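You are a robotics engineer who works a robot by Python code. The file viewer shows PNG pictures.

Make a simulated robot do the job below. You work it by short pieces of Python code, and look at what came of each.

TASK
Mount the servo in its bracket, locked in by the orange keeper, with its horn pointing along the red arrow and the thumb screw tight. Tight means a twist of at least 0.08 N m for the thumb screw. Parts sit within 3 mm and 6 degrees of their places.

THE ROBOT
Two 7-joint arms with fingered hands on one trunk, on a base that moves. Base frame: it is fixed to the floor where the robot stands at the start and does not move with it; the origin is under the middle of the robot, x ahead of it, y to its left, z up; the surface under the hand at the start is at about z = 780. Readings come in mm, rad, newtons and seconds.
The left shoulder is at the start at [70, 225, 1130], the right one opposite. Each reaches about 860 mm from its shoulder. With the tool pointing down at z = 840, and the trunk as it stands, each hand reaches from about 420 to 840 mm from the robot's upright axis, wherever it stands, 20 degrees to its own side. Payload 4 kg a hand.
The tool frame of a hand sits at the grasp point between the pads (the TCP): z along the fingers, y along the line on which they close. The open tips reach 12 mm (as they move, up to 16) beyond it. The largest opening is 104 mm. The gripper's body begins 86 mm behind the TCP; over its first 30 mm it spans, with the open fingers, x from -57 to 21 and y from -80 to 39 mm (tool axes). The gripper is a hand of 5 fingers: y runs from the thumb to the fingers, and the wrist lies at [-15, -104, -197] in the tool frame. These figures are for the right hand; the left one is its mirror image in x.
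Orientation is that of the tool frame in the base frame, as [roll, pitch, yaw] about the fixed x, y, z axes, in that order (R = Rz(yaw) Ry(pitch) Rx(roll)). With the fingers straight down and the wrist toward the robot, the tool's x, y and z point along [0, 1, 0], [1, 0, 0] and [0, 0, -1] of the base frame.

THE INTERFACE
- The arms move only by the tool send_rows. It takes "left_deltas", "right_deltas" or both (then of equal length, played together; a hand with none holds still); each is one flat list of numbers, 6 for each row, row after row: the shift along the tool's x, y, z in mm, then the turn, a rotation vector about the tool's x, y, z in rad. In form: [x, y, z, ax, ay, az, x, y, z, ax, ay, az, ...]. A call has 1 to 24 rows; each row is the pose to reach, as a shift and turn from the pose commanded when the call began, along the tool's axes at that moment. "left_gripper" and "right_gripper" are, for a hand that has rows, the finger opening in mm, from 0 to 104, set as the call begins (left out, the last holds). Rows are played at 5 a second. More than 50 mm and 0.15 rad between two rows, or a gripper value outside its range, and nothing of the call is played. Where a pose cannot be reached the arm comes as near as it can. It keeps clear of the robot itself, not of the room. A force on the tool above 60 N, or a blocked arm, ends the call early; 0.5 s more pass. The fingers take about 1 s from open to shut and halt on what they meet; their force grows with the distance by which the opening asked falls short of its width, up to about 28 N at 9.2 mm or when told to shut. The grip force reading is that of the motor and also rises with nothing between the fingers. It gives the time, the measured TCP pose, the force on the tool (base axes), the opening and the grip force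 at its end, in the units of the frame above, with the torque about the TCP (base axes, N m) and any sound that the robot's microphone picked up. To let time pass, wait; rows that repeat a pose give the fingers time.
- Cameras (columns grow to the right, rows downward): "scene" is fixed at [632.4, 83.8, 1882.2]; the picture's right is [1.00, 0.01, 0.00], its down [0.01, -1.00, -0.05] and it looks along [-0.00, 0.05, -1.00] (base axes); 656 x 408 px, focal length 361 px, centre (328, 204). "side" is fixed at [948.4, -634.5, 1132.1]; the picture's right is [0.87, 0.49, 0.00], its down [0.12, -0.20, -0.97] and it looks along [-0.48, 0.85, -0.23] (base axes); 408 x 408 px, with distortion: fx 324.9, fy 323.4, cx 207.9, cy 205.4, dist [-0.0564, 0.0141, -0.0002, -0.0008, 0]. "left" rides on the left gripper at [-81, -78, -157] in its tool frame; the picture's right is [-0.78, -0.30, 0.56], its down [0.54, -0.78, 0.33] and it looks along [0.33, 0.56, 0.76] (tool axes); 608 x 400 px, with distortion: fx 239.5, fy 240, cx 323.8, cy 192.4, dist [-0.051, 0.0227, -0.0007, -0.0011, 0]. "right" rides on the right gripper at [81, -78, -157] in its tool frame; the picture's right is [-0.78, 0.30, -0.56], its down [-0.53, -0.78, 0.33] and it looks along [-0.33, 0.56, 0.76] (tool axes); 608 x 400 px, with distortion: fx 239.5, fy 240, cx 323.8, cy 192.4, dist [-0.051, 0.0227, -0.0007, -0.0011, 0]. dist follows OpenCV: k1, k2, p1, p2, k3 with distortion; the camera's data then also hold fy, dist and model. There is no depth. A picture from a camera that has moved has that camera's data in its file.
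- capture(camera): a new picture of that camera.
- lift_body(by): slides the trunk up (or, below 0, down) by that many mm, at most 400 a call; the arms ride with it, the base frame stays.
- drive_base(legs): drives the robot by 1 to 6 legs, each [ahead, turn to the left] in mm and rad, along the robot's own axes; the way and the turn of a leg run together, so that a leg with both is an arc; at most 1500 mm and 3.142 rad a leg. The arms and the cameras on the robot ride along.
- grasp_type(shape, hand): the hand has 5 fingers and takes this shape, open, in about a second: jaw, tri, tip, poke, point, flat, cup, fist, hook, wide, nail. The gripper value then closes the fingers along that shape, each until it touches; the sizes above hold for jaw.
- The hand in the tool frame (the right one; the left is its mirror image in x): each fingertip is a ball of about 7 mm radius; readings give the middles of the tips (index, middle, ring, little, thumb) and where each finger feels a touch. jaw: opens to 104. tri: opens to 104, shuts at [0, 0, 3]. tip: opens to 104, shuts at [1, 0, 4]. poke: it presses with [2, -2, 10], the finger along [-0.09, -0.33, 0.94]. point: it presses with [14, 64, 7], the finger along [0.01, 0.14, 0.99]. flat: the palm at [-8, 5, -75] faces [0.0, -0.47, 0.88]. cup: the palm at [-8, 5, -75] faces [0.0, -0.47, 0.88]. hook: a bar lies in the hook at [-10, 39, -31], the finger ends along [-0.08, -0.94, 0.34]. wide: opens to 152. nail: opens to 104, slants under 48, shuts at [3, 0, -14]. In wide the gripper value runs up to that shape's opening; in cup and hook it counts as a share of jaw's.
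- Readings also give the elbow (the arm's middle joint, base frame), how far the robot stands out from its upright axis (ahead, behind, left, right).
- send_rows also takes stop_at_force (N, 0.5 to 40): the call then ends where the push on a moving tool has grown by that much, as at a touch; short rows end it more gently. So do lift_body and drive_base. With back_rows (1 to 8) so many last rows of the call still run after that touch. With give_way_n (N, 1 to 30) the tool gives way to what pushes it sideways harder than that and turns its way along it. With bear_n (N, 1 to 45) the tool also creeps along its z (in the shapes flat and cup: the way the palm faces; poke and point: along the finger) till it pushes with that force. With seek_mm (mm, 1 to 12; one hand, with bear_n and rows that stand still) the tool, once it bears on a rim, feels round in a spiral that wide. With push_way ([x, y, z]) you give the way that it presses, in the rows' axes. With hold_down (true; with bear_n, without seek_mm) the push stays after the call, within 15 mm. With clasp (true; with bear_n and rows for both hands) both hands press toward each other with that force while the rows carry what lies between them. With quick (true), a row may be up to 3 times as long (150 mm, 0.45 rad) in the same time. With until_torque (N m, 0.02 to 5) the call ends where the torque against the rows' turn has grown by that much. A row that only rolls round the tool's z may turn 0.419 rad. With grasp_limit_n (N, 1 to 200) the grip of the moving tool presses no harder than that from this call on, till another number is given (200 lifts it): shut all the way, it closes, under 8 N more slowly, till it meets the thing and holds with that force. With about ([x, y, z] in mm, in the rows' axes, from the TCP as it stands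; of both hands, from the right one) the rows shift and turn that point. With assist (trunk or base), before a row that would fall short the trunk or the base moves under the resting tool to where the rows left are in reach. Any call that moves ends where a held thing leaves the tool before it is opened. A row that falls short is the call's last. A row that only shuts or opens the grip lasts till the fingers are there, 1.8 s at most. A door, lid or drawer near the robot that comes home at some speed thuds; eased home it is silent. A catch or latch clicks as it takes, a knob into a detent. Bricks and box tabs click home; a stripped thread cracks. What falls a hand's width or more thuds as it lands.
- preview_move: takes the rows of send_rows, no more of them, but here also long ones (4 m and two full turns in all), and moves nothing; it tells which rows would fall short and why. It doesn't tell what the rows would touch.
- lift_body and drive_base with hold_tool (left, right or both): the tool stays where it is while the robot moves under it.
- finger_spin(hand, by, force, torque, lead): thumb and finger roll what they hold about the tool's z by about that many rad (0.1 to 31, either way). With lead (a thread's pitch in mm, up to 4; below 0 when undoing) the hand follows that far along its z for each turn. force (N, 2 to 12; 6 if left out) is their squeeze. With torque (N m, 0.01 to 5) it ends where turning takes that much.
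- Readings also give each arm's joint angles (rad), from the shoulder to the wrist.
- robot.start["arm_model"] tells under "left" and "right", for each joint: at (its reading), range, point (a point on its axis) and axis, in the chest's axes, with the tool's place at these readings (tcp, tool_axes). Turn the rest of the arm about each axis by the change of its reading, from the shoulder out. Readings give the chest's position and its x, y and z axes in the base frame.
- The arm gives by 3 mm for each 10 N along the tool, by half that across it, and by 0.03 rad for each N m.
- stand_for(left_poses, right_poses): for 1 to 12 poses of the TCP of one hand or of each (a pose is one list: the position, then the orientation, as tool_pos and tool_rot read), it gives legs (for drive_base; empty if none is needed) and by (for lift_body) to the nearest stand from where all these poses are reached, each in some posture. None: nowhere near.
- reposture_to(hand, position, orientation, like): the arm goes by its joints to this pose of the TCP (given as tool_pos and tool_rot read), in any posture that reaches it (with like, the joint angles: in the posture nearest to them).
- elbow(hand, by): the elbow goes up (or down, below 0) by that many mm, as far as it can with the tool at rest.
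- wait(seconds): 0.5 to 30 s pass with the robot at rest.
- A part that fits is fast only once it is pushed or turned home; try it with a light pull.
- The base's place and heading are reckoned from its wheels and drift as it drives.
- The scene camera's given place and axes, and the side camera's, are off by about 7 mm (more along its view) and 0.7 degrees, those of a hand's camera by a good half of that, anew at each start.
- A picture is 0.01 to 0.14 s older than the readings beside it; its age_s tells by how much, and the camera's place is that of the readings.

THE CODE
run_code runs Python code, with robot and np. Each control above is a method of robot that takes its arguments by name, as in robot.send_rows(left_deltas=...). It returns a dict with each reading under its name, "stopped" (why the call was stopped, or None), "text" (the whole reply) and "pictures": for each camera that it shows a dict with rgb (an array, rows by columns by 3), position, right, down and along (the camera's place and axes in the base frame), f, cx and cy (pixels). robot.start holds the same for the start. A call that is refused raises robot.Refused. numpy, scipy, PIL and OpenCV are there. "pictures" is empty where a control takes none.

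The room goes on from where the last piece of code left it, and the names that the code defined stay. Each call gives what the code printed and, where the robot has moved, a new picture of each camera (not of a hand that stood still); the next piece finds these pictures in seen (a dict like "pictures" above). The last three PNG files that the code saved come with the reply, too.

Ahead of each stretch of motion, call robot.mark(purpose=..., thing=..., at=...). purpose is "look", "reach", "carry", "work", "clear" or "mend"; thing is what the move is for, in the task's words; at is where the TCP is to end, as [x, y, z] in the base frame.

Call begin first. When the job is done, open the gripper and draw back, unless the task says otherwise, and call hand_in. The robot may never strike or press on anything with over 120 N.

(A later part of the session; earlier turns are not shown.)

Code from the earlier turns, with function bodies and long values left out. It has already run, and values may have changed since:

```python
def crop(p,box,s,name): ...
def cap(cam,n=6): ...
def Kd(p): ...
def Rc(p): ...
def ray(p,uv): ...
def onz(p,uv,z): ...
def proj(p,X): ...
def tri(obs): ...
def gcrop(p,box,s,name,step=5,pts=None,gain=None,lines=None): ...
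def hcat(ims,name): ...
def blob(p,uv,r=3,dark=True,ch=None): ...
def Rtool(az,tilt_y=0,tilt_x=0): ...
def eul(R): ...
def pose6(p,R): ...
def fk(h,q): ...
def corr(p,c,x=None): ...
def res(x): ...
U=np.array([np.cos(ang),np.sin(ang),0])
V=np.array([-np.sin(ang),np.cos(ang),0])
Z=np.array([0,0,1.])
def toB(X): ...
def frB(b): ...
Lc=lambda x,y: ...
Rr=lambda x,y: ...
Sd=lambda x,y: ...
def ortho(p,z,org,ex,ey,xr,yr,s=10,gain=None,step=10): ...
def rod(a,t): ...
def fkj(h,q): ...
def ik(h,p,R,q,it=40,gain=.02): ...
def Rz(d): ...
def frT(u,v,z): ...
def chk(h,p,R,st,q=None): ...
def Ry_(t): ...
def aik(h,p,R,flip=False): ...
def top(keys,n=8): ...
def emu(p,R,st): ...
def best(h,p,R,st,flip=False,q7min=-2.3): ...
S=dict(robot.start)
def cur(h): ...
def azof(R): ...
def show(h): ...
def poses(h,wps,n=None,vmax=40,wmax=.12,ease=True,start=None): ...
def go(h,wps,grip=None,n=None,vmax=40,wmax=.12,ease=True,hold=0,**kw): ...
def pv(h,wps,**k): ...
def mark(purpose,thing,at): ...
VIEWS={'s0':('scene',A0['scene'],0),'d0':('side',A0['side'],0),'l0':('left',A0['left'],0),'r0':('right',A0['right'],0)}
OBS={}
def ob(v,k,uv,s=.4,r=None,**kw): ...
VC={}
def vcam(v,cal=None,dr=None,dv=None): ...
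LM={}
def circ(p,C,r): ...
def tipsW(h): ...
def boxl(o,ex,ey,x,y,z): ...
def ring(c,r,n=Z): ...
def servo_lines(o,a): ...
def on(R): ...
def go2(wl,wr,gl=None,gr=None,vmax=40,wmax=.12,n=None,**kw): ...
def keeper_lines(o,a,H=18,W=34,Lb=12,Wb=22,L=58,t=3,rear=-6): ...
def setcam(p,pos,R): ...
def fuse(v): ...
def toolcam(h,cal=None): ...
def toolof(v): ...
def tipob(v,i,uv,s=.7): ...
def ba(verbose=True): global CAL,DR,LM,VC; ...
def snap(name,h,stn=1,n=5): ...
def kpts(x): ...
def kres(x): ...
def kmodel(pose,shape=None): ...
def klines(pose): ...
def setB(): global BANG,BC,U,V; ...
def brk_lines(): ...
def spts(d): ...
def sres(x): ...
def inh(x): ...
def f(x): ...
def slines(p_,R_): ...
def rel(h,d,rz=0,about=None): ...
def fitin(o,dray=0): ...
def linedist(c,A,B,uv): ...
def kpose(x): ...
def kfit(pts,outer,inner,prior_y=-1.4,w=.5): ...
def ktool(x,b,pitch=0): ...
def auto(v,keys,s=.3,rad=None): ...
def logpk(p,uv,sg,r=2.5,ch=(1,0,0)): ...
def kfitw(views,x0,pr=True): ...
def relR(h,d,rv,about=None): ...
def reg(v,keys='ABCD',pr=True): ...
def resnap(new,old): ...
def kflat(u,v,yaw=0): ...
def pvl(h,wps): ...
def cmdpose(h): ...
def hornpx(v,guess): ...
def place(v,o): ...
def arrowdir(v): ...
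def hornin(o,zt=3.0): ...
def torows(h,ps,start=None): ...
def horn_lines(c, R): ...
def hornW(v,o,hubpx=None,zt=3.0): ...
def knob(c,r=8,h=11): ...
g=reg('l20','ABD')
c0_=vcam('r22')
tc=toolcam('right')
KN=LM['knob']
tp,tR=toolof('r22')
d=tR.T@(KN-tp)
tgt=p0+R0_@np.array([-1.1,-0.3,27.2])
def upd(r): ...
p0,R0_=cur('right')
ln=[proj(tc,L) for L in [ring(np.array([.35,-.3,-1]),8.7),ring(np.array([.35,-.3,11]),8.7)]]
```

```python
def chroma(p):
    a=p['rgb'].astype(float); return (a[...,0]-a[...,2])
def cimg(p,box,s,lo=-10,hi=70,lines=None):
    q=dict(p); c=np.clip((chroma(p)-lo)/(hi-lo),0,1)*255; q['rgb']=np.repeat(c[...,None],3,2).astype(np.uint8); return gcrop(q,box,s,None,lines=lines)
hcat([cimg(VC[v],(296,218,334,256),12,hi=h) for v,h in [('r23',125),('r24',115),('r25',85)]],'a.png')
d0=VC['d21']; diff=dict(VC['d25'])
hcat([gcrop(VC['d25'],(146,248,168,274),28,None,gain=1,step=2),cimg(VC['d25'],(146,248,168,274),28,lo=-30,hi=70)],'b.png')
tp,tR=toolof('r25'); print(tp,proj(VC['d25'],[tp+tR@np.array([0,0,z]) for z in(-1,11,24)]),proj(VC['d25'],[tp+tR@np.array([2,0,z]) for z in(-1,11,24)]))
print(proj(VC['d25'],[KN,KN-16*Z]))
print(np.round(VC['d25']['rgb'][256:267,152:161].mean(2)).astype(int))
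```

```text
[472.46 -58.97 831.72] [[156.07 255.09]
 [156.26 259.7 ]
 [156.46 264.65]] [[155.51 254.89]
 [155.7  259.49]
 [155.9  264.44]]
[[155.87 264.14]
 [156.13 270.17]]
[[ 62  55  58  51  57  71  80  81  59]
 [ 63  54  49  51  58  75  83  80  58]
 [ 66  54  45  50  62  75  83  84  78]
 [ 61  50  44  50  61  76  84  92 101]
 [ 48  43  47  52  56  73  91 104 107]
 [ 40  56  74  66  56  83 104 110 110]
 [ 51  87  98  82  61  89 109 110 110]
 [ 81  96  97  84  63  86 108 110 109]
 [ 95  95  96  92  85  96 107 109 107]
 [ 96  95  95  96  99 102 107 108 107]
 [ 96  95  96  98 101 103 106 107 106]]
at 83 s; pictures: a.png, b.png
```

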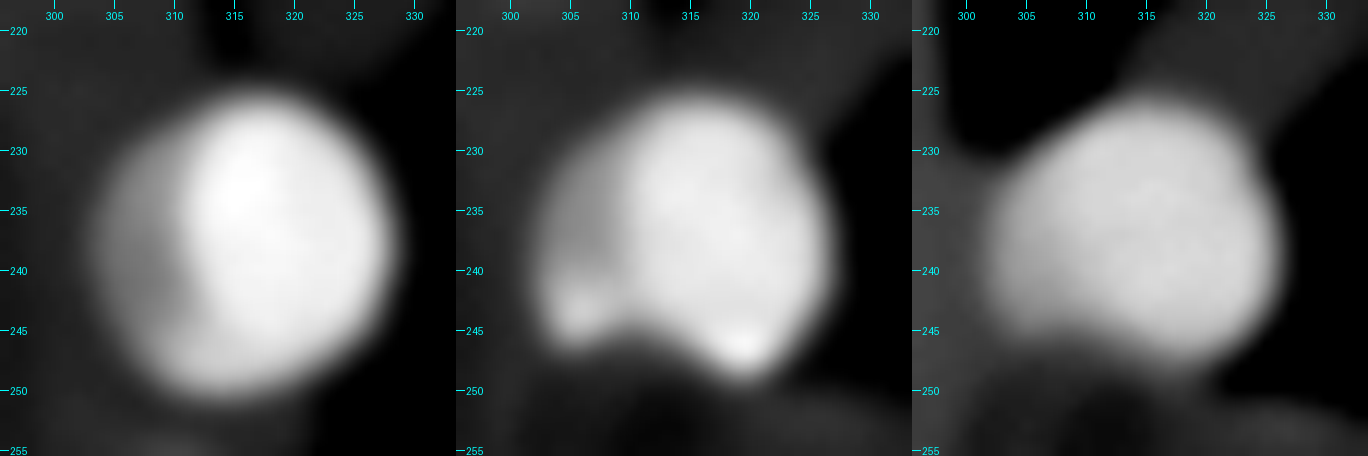

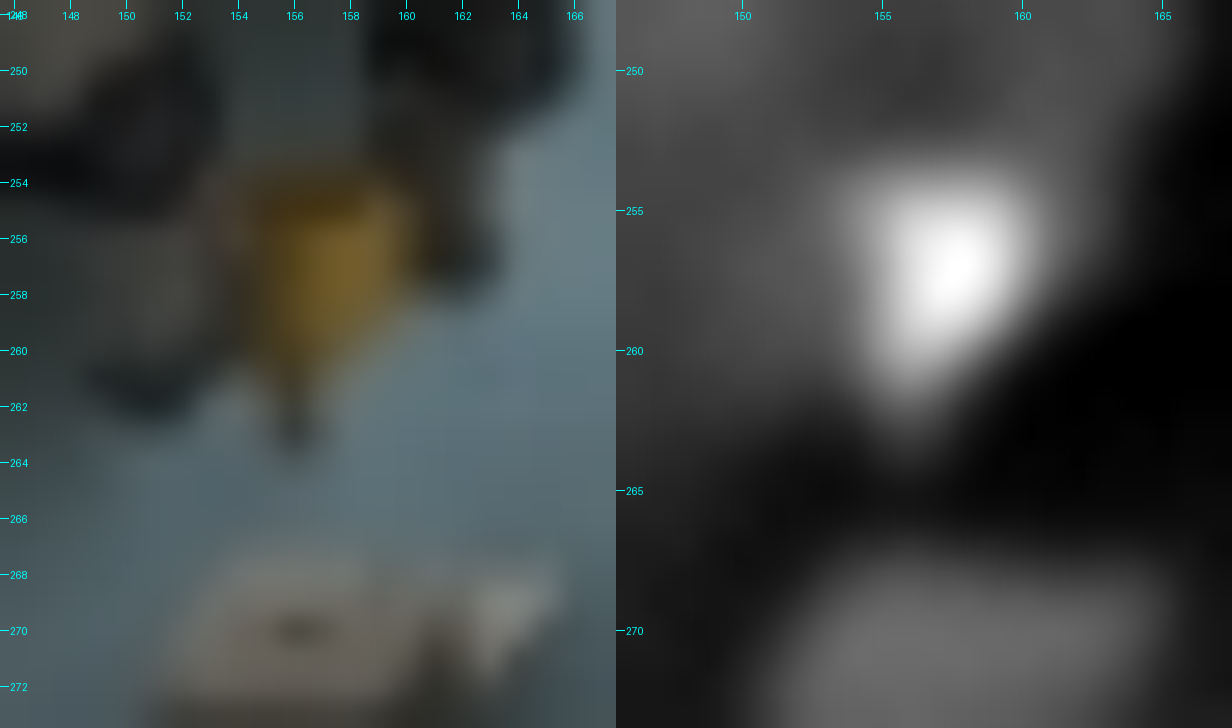

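```python
print(S['stands out'],np.array(S['left_elbow'])@V,np.array(S['chest position'])@V)
for tgt in [(55,175,905),(80,170,890),(90,180,900)]:
    c=np.array(S['chest position']); Rb=np.array(S['chest axes']).T
    Q,mg,E,w=aik('left',Rb.T@(frB(tgt)-c),Rb.T@cur('left')[1]); i=np.linalg.norm(Q-np.array(S['left_joint angles']),axis=1).argmin(); Ew=E@Rb.T+c; print(tgt,Q[i],Ew[i]@V,(Ew@V).max())
# the left wall, from the table corner and the wall's foot
print(LM['tc']@V)
gcrop(VC['s0'],(60,110,200,190),8,'a.png',step=10)
for uv in [(188,137.5),(150,152)]: print(onz(VC['s0'],uv,0)@V)
```

```text
[409.0, 270.0, 571.0, 553.0] 399.32993456788523 -93.91089454755333
(55, 175, 905) [ 0.75  1.16 -1.54  1.84  1.77 -0.65 -1.33] 418.40310158631917 418.40310158631917
(80, 170, 890) [ 0.69  1.08 -1.44  1.73  1.77 -0.71 -1.36] 405.0077052162069 405.0077052162069
(90, 180, 900) [ 0.71  1.1  -1.42  1.72  1.81 -0.75 -1.39] 407.839800081689 407.839800081689
493.6714530867578
517.7271517814968
516.6660339307634
at 83 s; pictures: a.png
```

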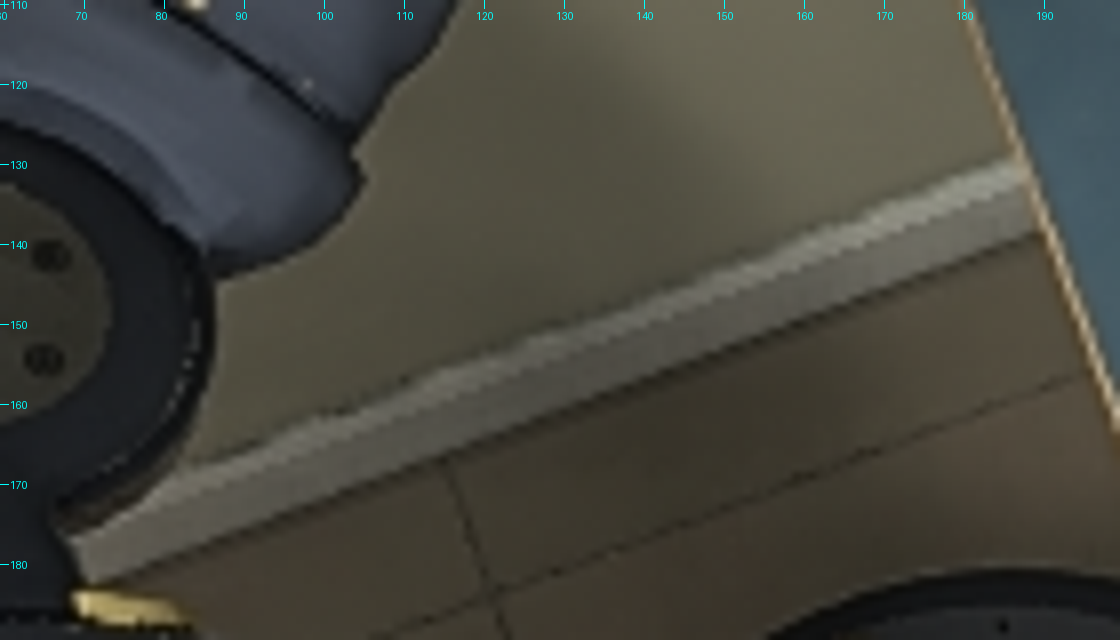

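```python
tipin=np.array([1.4,0.3,23.]); HUB=LM['hub']*.5+.5*np.array([*LM['sh2'][:2],LM['hub'][2]])
p0,R0_=cur('right'); Rs=Rtool(81); ps_=HUB+[0,0,6]-Rs@tipin
pr_=poses('right',[(p0+[0,0,25]+12*V,Rs),(p0*.45+ps_*.55+[0,0,38],Rs),(ps_+[0,0,12]-6*V,Rs),(ps_,Rs)],12)
pl_=poses('left',[(frB([70,170,895]),cur('left')[1])],5); pl_+=[pl_[-1]]*7
r=upd(robot.send_rows(left_deltas=torows('left',pl_),right_deltas=torows('right',pr_))); show('left'); show('right'); print(S['right_fingertips'],S.get('right_touch'),S['stands out'])
snap('r26','right',n=8); snap('d26','side',n=10); snap('l26','left',n=10)
print(proj(VC['l26'],HUB))
gcrop(VC['r26'],(255,190,345,275),13,'a.png',gain=.7)
u0,v0=proj(VC['l26'],HUB)[0].astype(int)
hcat([gcrop(VC['l26'],(u0-30,v0-40,u0+30,v0+15),14,None,gain=.7),gcrop(VC['d26'],(197,208,221,234),22,None,gain=.7)],'b.png')
```

```text
left p [497.  324.2 894.7] az -74.9 z [-0.001, -0.002, -1.0] F [-1.0, 0.1, 0.2] T [0.01, -0.01, -0.03] w 26.1 gf 0.1 
  q [0.684, 1.103, -1.443, 1.775, 1.751, -0.698, -1.337] elb [247.1, 532.1, 1264.2] chest [244.4, -4.8, 1391.4] stopped None
right p [490.5 173.8 877.7] az 81.2 z [0.002, -0.001, -1.0] F [0.2, -0.6, -0.5] T [0.0, -0.02, -0.01] w 11.1 gf 3.6 
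  q [0.67, 0.328, -1.73, 1.819, 0.197, -0.894, 0.737] elb [598.2, -217.2, 1139.9] chest [244.4, -4.8, 1391.4] stopped None
[[-0.7, 14.2, 5.2], [-7.8, -4.2, -55.0], [-24.8, -6.0, -62.4], [-36.2, -6.4, -67.8], [0.0, -14.8, 3.2]] [[1.1, 9.5, 4.1], None, None, None, [2.0, -8.6, 3.3]] [420.0, 270.0, 581.0, 373.0]
[[340.26 115.41]]
at 86 s; pictures: scene, right, left, side, a.png, b.png
```

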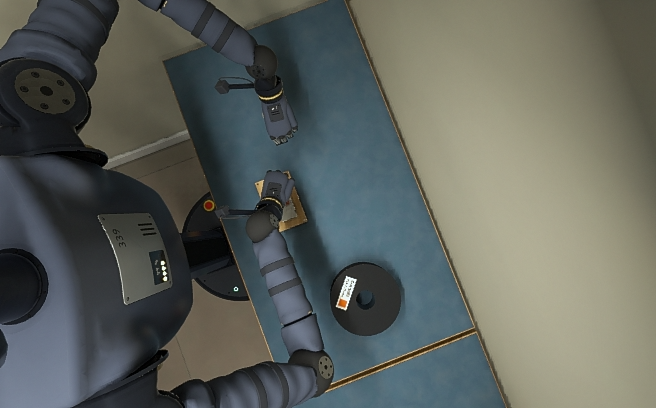

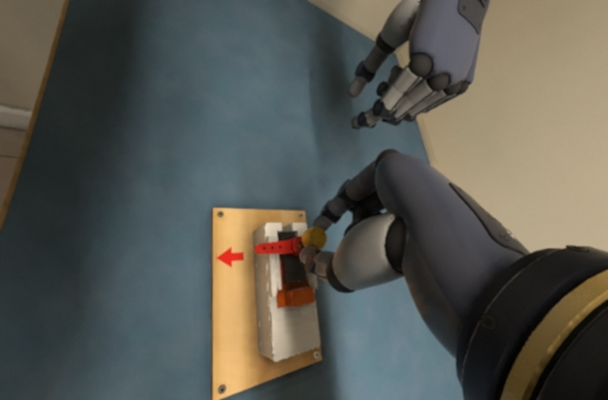

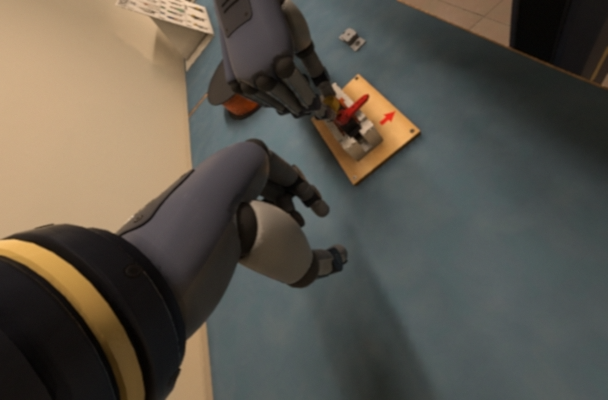

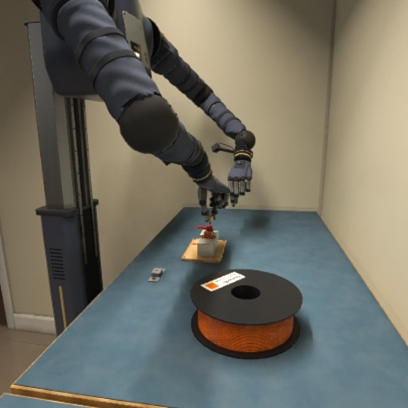

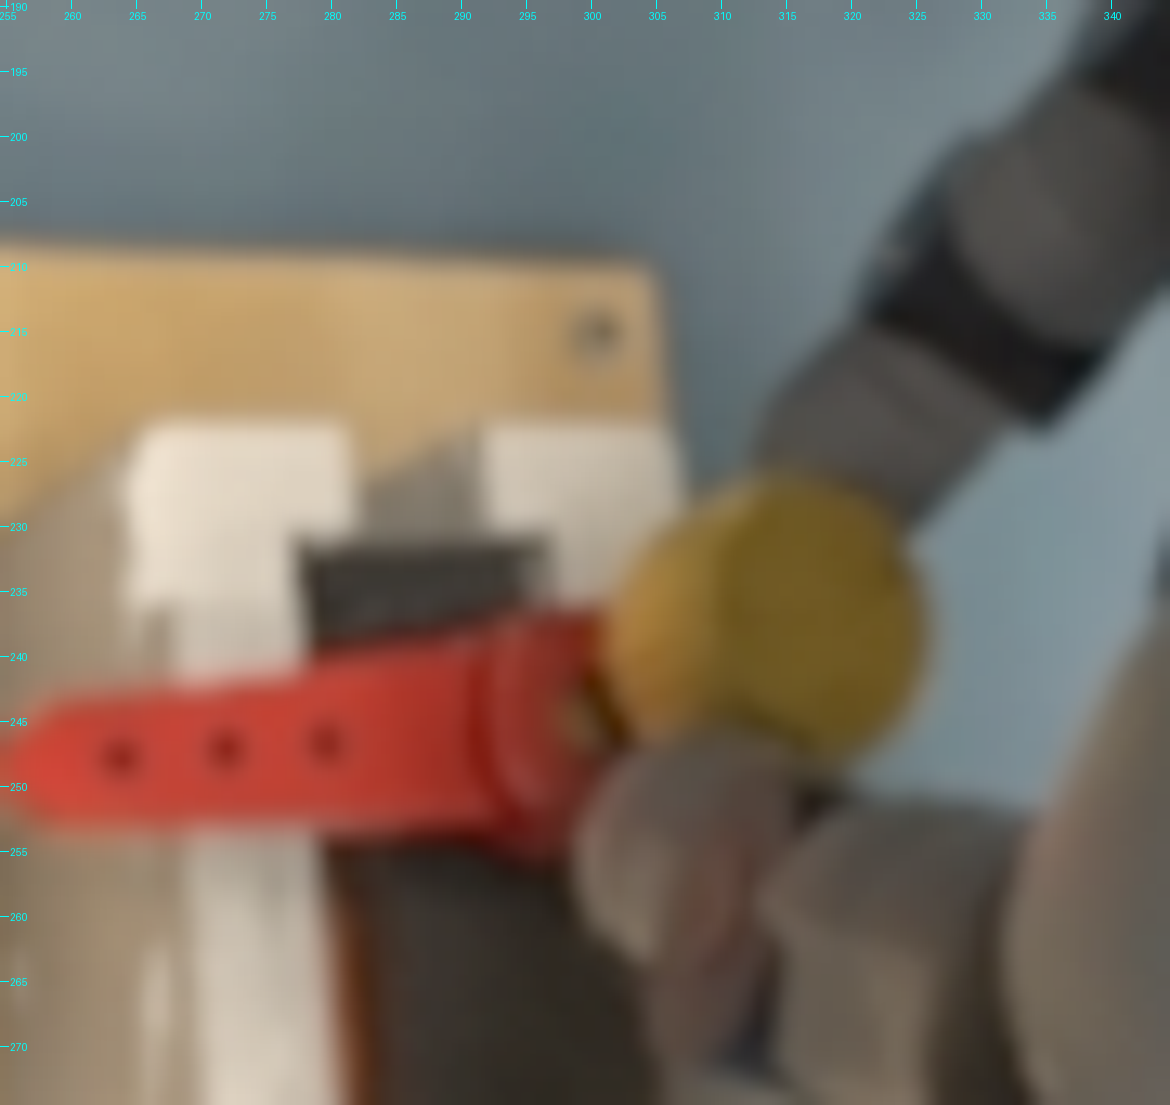

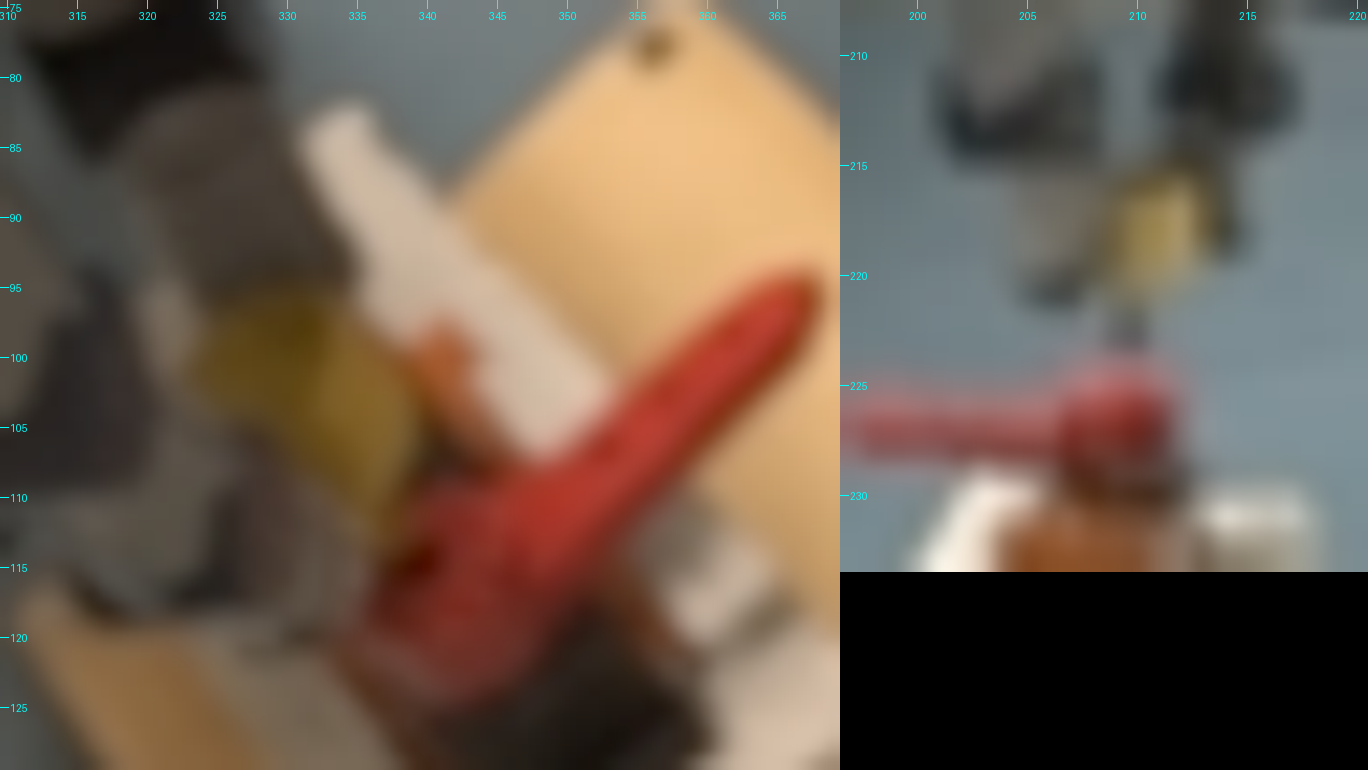

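```python
reg('r26','ABD'); reg('l26','AD'); reg('r25','AD')
tp,tR=toolof('r26'); print('hub in tool',tR.T@(HUB-tp),'px',proj(VC['r26'],HUB))
hp_=blob(VIEWS['r25'][1],(295,245.7),3.5); print(hp_)
X,e=tri([(VC['r25'],hp_),(VC['d25'],np.array([156.1,270.0])),(VC['l25'],np.array([354.3,52.8]))]); print('holder hole',X,e,KN)
tp25,tR25=toolof('r25'); print('holder hole in tool r25',tR25.T@(X-tp25),onz(tc,hp_,(tR25.T@(X-tp25))[2]))
# knob top centre in the tool frame
print('knob top',[onz(tc,(317.2,237.0),z) for z in(-2.5,-1.5,-.5)])
Xk,e=tri([(VC['r26'],np.array([317.2,237.0])),(VC['l26'],np.array([328.0,100.7]))]); print('knob top',toB(Xk),tR.T@(Xk-tp),e)
kt=tp+tR@np.array([1.2,0.3,-1.8]); Lk=[ring(kt,8.7),ring(kt-11.5*Z,8.7),[kt,kt-24.5*Z],ring(HUB,8.5),ring(HUB,2.2)]
hcat([gcrop(VC['r26'],(285,220,332,262),12,None,gain=.7,lines=[proj(VC['r26'],L) for L in Lk]),gcrop(VC['l26'],(318,90,352,128),13,None,gain=.6,lines=[proj(VC['l26'],L) for L in Lk]),gcrop(VC['d26'],(201,211,218,231),24,None,gain=.8,lines=[proj(VC['d26'],L) for L in Lk])],'a.png')
print(np.round(VC['d26']['rgb'][219:229,205:215,1]).astype(int)); print(proj(VC['d26'],[HUB,kt-24.5*Z]))
```

```text
r26 reg [-0.56  0.18  0.57] [-0.02  0.01  0.08] [-0.08  0.14  0.27  0.22 -0.2  -0.24] tool B [  9.83  32.47 876.53] az 59.95
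l26 reg [0.3  0.36 0.07] [-0.04  0.04  0.04] [-0.02  0.07  0.1   0.01] tool B [ 70.37 171.47 894.79] az -96.06
r25 reg [ 0.12  0.07 -0.08] [0.01 0.02 0.03] [ 0.11 -0.07 -0.07  0.07] tool B [ -90.33 -178.64  831.85] az 60.04
hub in tool [ 1.2  -1.12 26.28] px [[300.95 244.01]]
[295.25 246.18]
holder hole [471.73 -60.06 793.95] [array([0.03, 0.23]), array([ 0.07, -0.06]), array([0.13, 0.  ])] [471.24 -59.64 809.04]
holder hole in tool r25 [ 0.7  -1.14 37.9 ] [ 0.81 -0.96 37.9 ]
knob top [array([ 2.56, -1.1 , -2.5 ]), array([ 2.07, -0.61, -1.5 ]), array([ 1.58, -0.13, -0.5 ])]
knob top [  7.61  32.94 878.25] [ 2.15 -0.71 -1.72] [array([0.03, 0.01]), array([ 0.02, -0.  ])]
[[ 87  79  67  58  65  91 105 113  83  63]
 [ 74  60  49  57  72  93 105 111 104  99]
 [ 70  51  50  77  79  83 100 105 106 107]
 [ 94  86  84  95  75  69  99 107 109 110]
 [100  99  98  94  70  64  96 106 110 110]
 [ 97  94  96  94  84  81  95 101 107 109]
 [ 93  90  87  86  72  67  81  96 108 112]
 [ 85  81  57  51  42  33  46  81 110 114]
 [ 60  56  29  30  25  19  31  77 113 117]
 [ 42  38  22  28  28  23  34  71 104 113]]
[[209.41 225.05]
 [209.71 223.79]]
at 86 s; pictures: a.png
```

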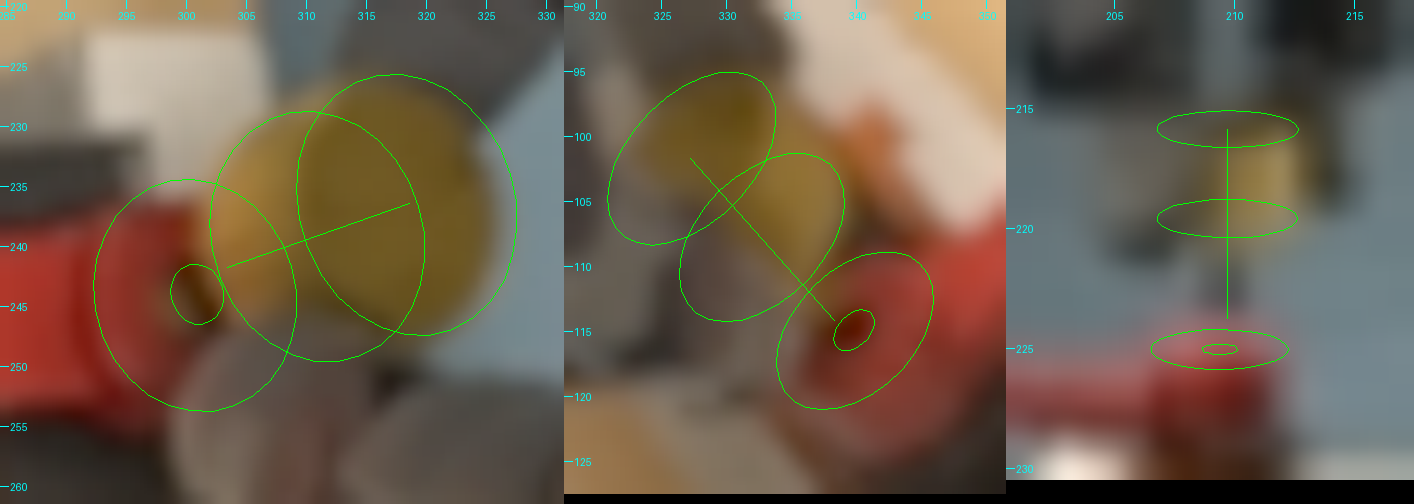

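```python
r=go('right',[relR('right',(-.3,0,-1),(0,0,0)),relR('right',(-.3,0,-13),(0,0,0))],n=11,ease=False,stop_at_force=3); print(S['right_fingertips'],S.get('right_touch'))
snap('r27','right',n=8); snap('d27','side',n=10); snap('l27','left',n=8); reg('r27','ABD'); reg('l27','AD',pr=False)
tp,tR=toolof('r27'); print('hub in tool',tR.T@(HUB-tp))
kt=tp+tR@np.array([2.15,-.7,-1.7]); Lk=[ring(kt,8.5),ring(kt-11.5*Z,8.5),[kt,kt-24.5*Z],ring(HUB,8.5)]
hcat([gcrop(VC['r27'],(285,220,332,262),12,None,gain=.7,lines=[proj(VC['r27'],L) for L in Lk]),gcrop(VC['l27'],(318,90,352,128),13,None,gain=.6,lines=[proj(VC['l27'],L) for L in Lk]),gcrop(VC['d27'],(201,211,218,231),24,None,gain=.8,lines=[proj(VC['d27'],L) for L in Lk])],'a.png')
hcat([gcrop(VC['r27'],(285,220,332,262),12,None,gain=.7),gcrop(VC['l27'],(318,90,352,128),13,None,gain=.6),gcrop(VC['d27'],(201,211,218,231),24,None,gain=.8)],'b.png')
```

```text
right p [490.2 172.7 865.8] az 81.1 z [0.002, 0.0, -1.0] F [1.0, -0.2, 0.8] T [0.0, 0.0, -0.05] w 13.0 gf 3.8 
  q [0.651, 0.325, -1.731, 1.784, 0.18, -0.864, 0.737] elb [591.8, -216.2, 1134.3] chest [244.4, -4.9, 1391.4] stopped None
[[1.3, 13.2, 4.0], [-7.8, -4.2, -55.0], [-24.8, -6.0, -62.4], [-36.2, -6.4, -67.8], [0.0, -14.8, 3.2]] [[1.7, 7.9, 4.0], None, None, None, [2.5, -9.8, 2.9]]
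r27 reg [-0.33 -0.16  0.78] [0.03 0.05 0.08] [-0.18  0.17  0.43  0.2  -0.19 -0.29] tool B [  9.55  32.29 865.62] az 59.88
hub in tool [ 1.06 -0.87 15.36]
at 89 s; pictures: scene, right, side, a.png, b.png
```

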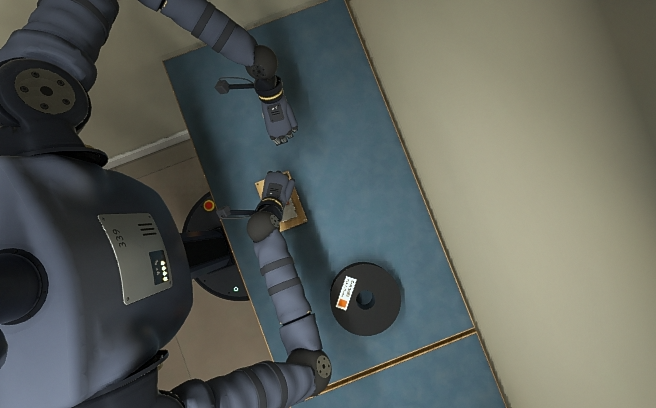

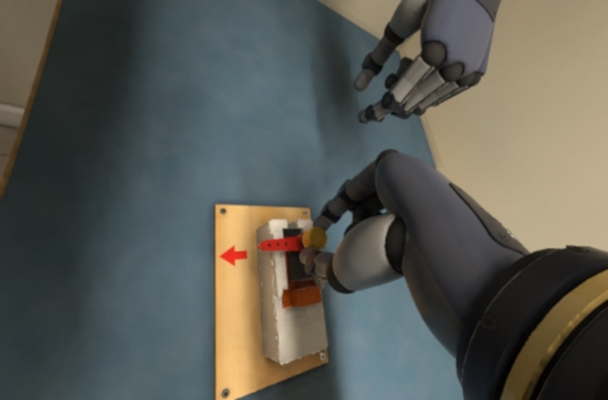

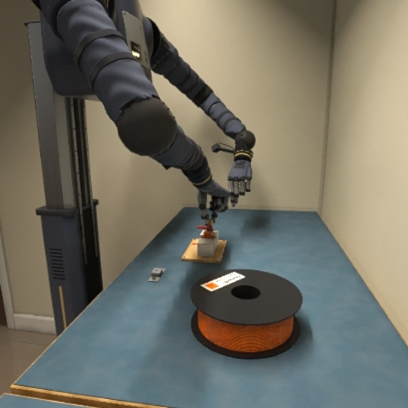

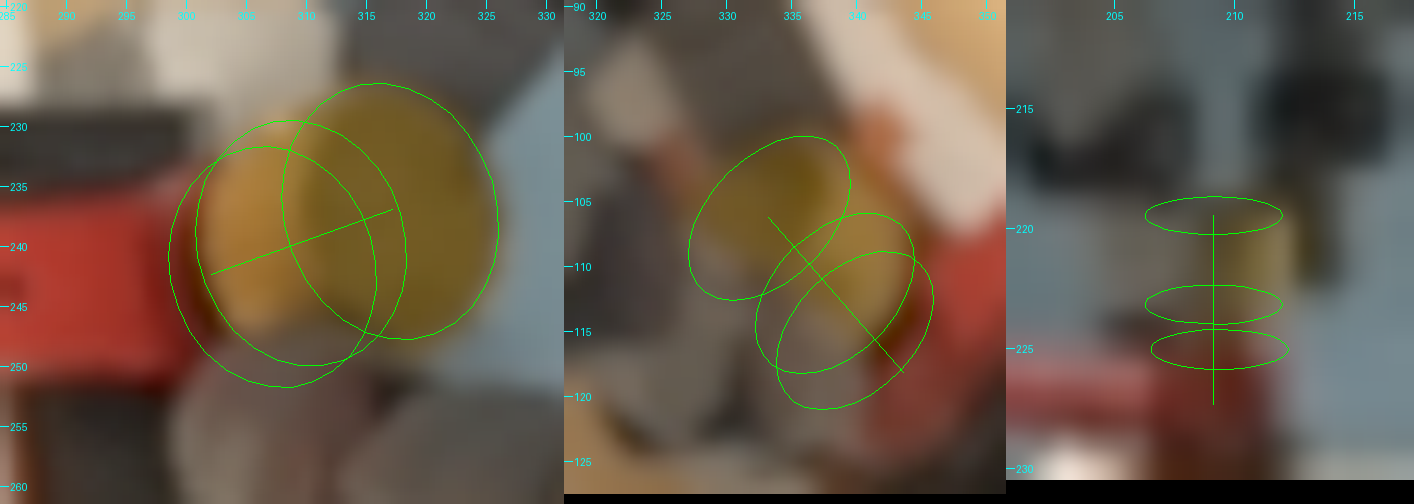

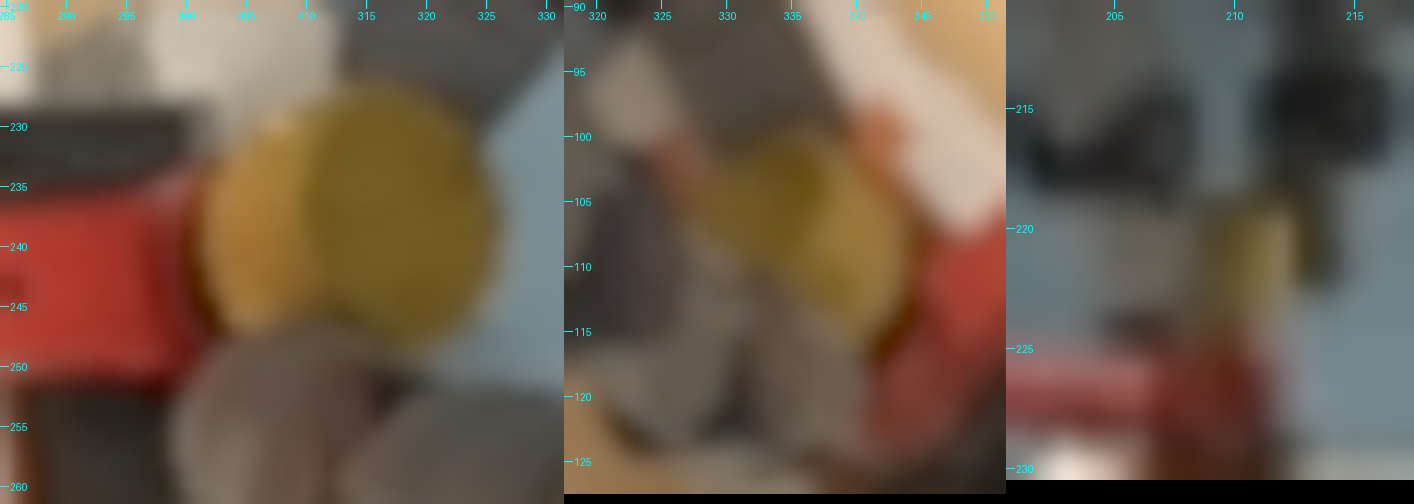

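```python
mark('work','thumb screw',cur('right')[0]-[0,0,5])
r=upd(robot.send_rows(right_deltas=[0.3,-0.2,0.6,0,0,0, 0.6,-0.4,1.2,0,0,0, 0.6,-0.4,1.2,0,0,0],stop_at_force=3)); show('right')
r=upd(robot.finger_spin(hand='right',by=12.6,force=6,torque=0.11,lead=0.5)); print(r['text'][r['text'].find('right_tool_pos'):])
def look(n):
    snap('r%d'%n,'right',n=8); snap('d%d'%n,'side',n=10); snap('l%d'%n,'left',n=8); reg('r%d'%n,'ABD'); reg('l%d'%n,'AD',pr=False)
    print('hub in tool',toolof('r%d'%n)[1].T@(HUB-toolof('r%d'%n)[0]))
    hcat([gcrop(VC['r%d'%n],(255,212,335,268),9,None,gain=.7),gcrop(VC['l%d'%n],(320,88,372,128),12,None,gain=.6)],'a.png')
    gcrop(VC['d%d'%n],(194,211,218,234),24,'b.png',gain=.8)
look(28)
```

```text
right p [490.1 172.8 866.1] az 81.1 z [0.002, 0.0, -1.0] F [2.0, -0.1, 3.5] T [0.06, -0.01, -0.02] w 14.4 gf 8.4 
  q [0.648, 0.325, -1.731, 1.784, 0.175, -0.864, 0.737] elb [589.8, -216.4, 1136.1] chest [244.6, -4.9, 1391.4] stopped None
right_tool_pos: [488.6, 173.0, 863.1]
right_tool_rot: [-3.141, 0.001, 2.978]
right_contact_force: [-0.3, -0.2, -0.1]
right_torque: [0.0, -0.05, -0.01]
right_gripper_width: 22.6
right_gripper_force: 0.0
right_shape: tip
right_fingertips: [[5.6, 16.9, 3.8], [-8.4, -3.9, -50.8], [-24.2, -5.8, -58.9], [-37.0, -7.0, -65.1], [-5.6, -18.3, 2.7]]
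right_joint angles: [0.641, 0.323, -1.728, 1.777, 0.168, -0.864, 0.744]
right_elbow: [589.9, -216.4, 1133.0]
trunk travel left (down, up): [-886.0, 54.0]
robot x, y, heading: [248.4, -2.1, 0.325]
stands out: [420.0, 270.0, 581.0, 371.0]
chest position: [244.5, -4.7, 1391.4]
chest axes: [[0.9464, 0.3229, -0.0001], [-0.3229, 0.9464, -0.0001], [0.0001, 0.0002, 1.0]]
fingers rolled: 12.636
strokes: 17
Traceback (most recent call last):
  File "code79", line 10, in <module>
    look(28)
    ~~~~^^^^
  File "code79", line 6, in look
    snap('r%d'%n,'right',n=8); snap('d%d'%n,'side',n=10); snap('l%d'%n,'left',n=8); reg('r%d'%n,'ABD'); reg('l%d'%n,'AD',pr=False)
                                                                                    ~~~^^^^^^^^^^^^^^^
  File "code47", line 13, in reg
    g=logpk(VIEWS[v][1],uv,max(1.1,rr*.45),3.5); got[k]=blob(VIEWS[v][1],g,rr,ch=(1,0,0)) if rr>3.2 else g
                                                        ~~~~^^^^^^^^^^^^^^^^^^^^^^^^^^^^^
  File "code4", line 7, in blob
    ys,xs=np.mgrid[max(v0-R,0):v0+R+1,max(u0-R,0):u0+R+1]; w=g[ys,xs]; m=np.hypot(xs-u,ys-v)<=r
                                                             ~^^^^^^^
IndexError: index 400 is out of bounds for axis 0 with size 400
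at 124 s; pictures: scene, right, side
```

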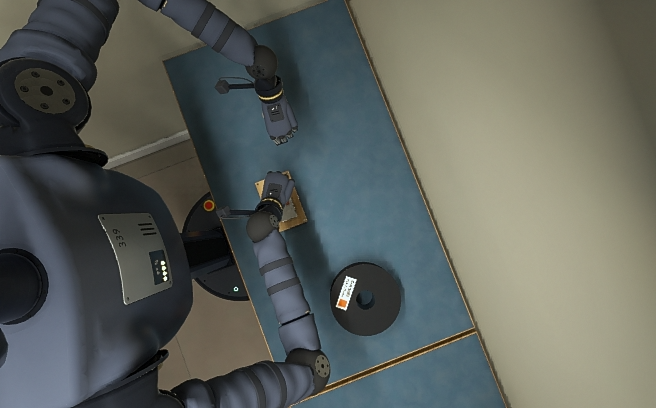

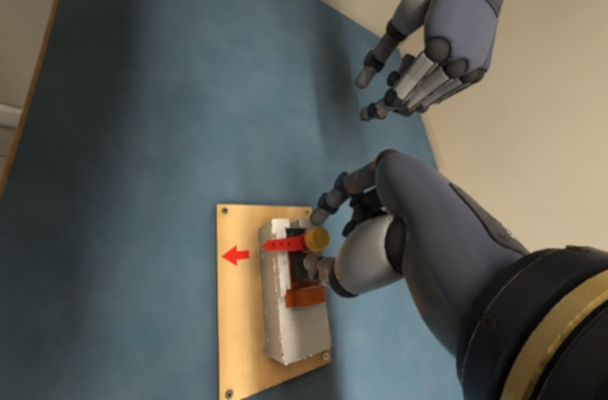

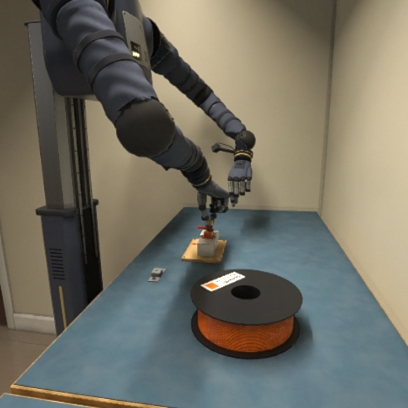

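```python
def knobfit(v):
    # height of the head's top from its outline, with its axis on the shaft
    p=VC[v]; c=chroma(p); a=p['rgb'].astype(float); y=(a[...,1]-a[...,2])
    u0,v0=proj(p,HUB+15*Z)[0]; row=y[int(round(v0))-1:int(round(v0))+2].mean(0); i=int(round(u0)); ins=row[i-2:i+4].mean(); out=row[i+13:i+15].mean(); t=(ins+out)/2
    j=i
    while row[j+1]>t: j+=1
    e=j+(row[j]-t)/(row[j]-row[j+1])
    zs=np.arange(8,24,.1); es=[proj(p,ring(HUB+z*Z,8.5))[:,0].max() for z in zs]; return e,np.interp(e,es,zs)
def horndir(v):
    out=[]
    for r_ in(32.06,25.1,18.15):
        X=HUB-r_*U-4.2*Z; uv=logpk(VIEWS[v][1],proj(VC[v],X)[0],1.1,2.6); b=toB(onz(VC[v],uv,X[2]))-toB(HUB); out.append((round(np.hypot(b[0],b[1]),1),round(np.degrees(np.arctan2(-b[1],-b[0])),1)))
    return np.array(out).tolist()
def look(n,new=True):
    if new: snap('r%d'%n,'right',n=8); snap('d%d'%n,'side',n=10); snap('l%d'%n,'left',n=8)
    v='r%d'%n; reg(v,'AB'); reg('l%d'%n,'AD',pr=False)
    print('hub in tool',toolof(v)[1].T@(HUB-toolof(v)[0]),'head edge, top over hub',knobfit(v),'horn',horndir(v))
    hcat([gcrop(VC[v],(255,212,335,268),9,None,gain=.7),gcrop(VC['l%d'%n],(320,88,372,128),12,None,gain=.6)],'a.png')
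    gcrop(VC['d%d'%n],(194,211,218,234),24,'b.png',gain=.8)
reg('r27','AB'); print(knobfit('r27'),horndir('r27')); look(28,False)
```

```text
r27 reg [ 0.17 -0.19 -0.22] [0.01 0.02 0.01] [-0.12 -0.08  0.18  0.06] tool B [  9.33  31.88 866.63] az 59.94
(np.float64(326.0563063063063), np.float64(16.450987790161182)) [[32.5, 0.9], [25.4, 0.8], [18.3, 0.9]]
r28 reg [ 0.21  0.17 -0.05] [-0.01  0.02 -0.01] [-0.03  0.03  0.08  0.  ] tool B [  8.21  32.25 862.98] az 59.47
hub in tool [-0.08 -0.14 12.73] head edge, top over hub (np.float64(328.6925925925926), np.float64(14.887922504579114)) horn [[32.0, 0.7], [25.1, 0.7], [18.1, 0.9]]
at 124 s; pictures: a.png, b.png
```

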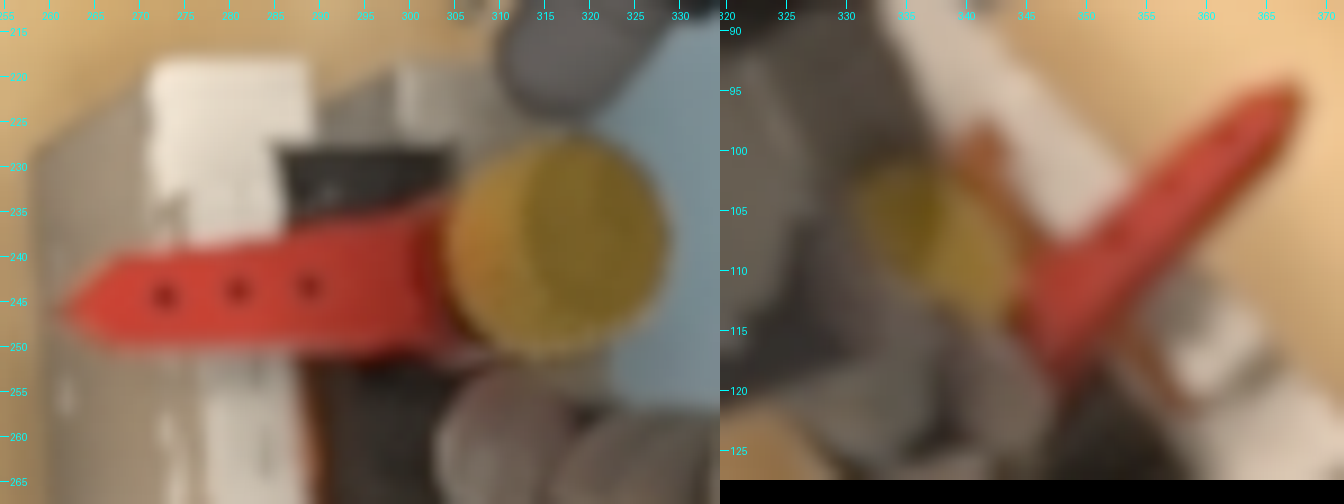

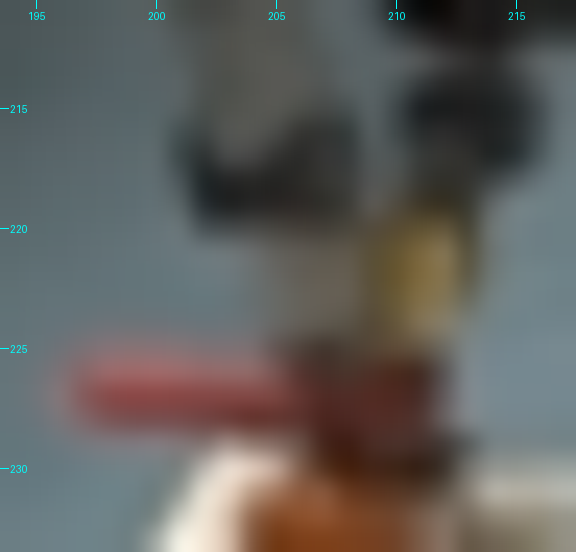

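```python
r=upd(robot.finger_spin(hand='right',by=22,force=6,torque=0.11,lead=0.4)); t=r['text']; print(t[t.find('right_tool_pos'):t.find('right_joint')],t[t.find('chest axes'):])
look(29)
```

```text
right_tool_pos: [491.0, 174.0, 862.8]
right_tool_rot: [3.14, -0.009, 2.048]
right_contact_force: [-0.8, 0.2, -0.3]
right_mean force: [-0.44, 0.89, 0.14]
right_torque: [0.01, 0.02, 0.01]
right_gripper_width: 17.7
right_gripper_force: 0.0
right_shape: tip
right_fingertips: [[1.2, 14.0, 3.9], [-7.6, -3.1, -58.2], [-24.9, -3.9, -65.3], [-36.6, -6.0, -71.1], [2.3, -16.8, 1.8]]
right_touch: [[-0.9, 8.1, 4.3], -, -, -, [0.0, -9.8, 3.0]]
 chest axes: [[0.9464, 0.3229, -0.0001], [-0.3229, 0.9464, -0.0003], [0.0, 0.0003, 1.0]]
fingers rolled: 7.487
strokes: 11
stopped: the twist at the wrist rose to the torque asked for
r29 reg [-0.66  0.17 -0.15] [-0.04 -0.05  0.03] [-0.15 -0.11  0.07  0.17] tool B [  8.81  33.06 862.26] az 6.21
hub in tool [-1.05 -0.7  12.  ] head edge, top over hub (np.float64(329.7761904761905), np.float64(14.772731154105744)) horn [[32.3, 1.8], [25.3, 2.0], [19.5, 3.3]]
at 160 s; pictures: scene, right, side, a.png, b.png
```

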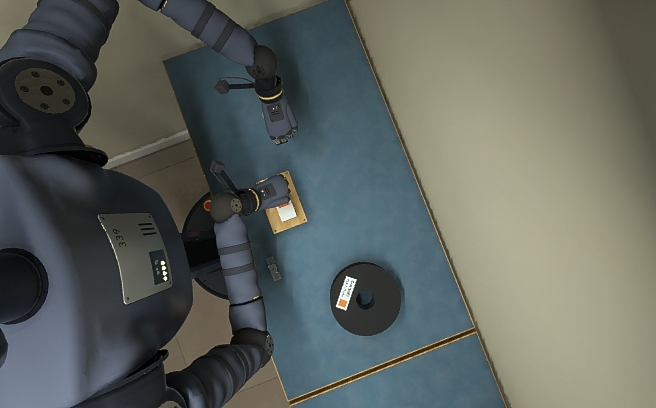

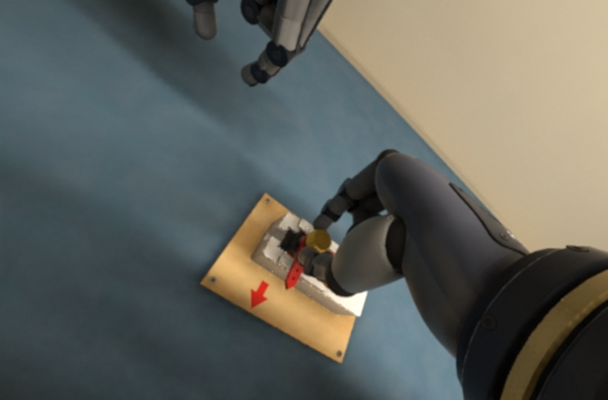

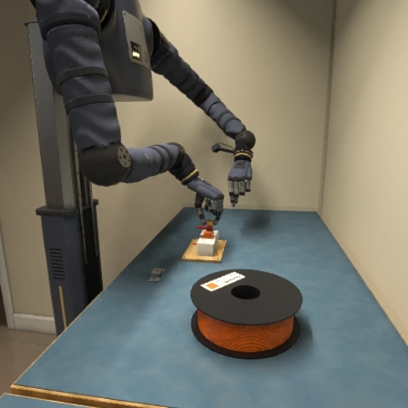

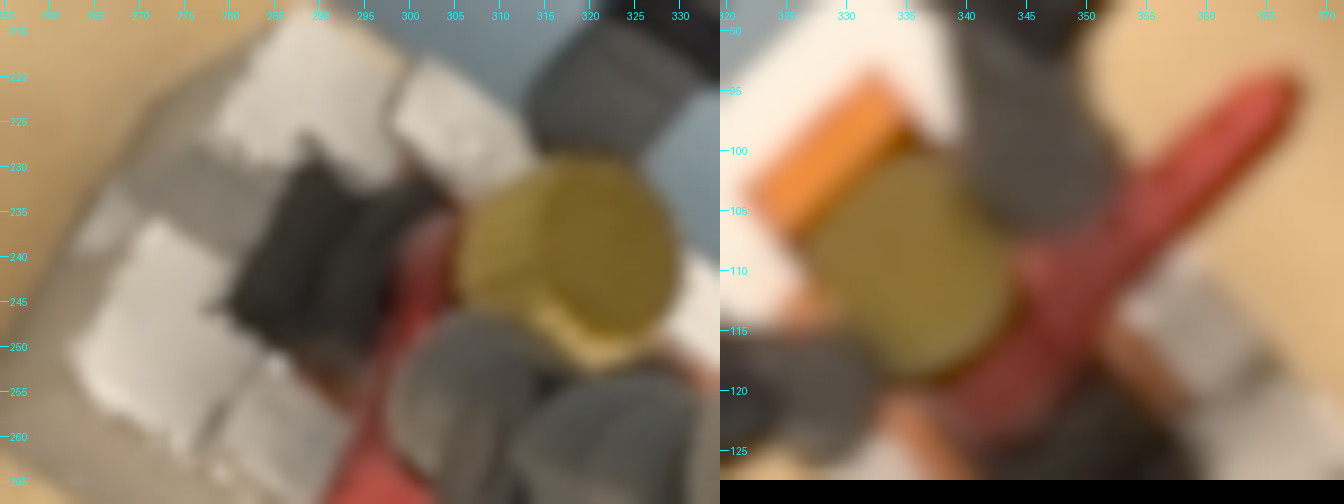

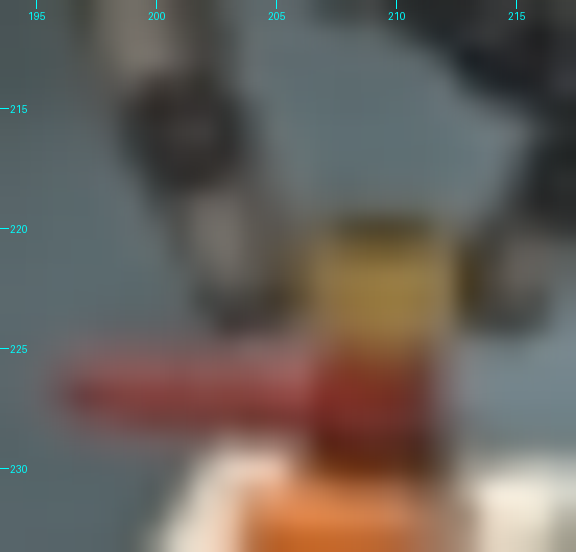

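```python
print(robot.preview_move(right_deltas=[0,0,0,0,0,0.14,0,0,0,0,0,0.28])['text'])
r=upd(robot.send_rows(right_deltas=[-0.8,-0.3,0,0,0,0],right_gripper=0,grasp_limit_n=18)); show('right'); print(S['right_fingertips'],S.get('right_touch'),[l for l in r['text'].split('\n') if 'allow' in l and 'right' in l])
```

```text
every row is in reach
right fingertips at the last pose, as now bent (base frame): [[503.0, 177.0, 859.0], [489.0, 164.0, 921.0], [491.0, 147.0, 929.0], [491.0, 135.0, 934.0], [473.0, 172.0, 861.0]]
right p [489.6 173.  863. ] az 27.3 z [-0.003, 0.009, -1.0] F [-0.7, 1.8, -0.4] T [0.01, -0.01, -0.02] w 16.2 gf 13.5 
  q [0.234, 0.138, -1.456, 1.71, -0.379, -1.433, 1.353] elb [469.5, -192.9, 1071.3] chest [246.1, -4.0, 1391.7] stopped None
[[1.0, 11.6, 3.0], [-7.6, -3.1, -58.2], [-25.9, -4.1, -65.6], [-36.9, -4.4, -70.0], [0.5, -15.2, 2.3]] [[0.3, 8.1, 3.0], None, None, None, [0.2, -9.3, 2.3]] ["right joints allow a turn about the tool's z of: [0.698, -1.745]"]
at 162 s; pictures: scene, side
```

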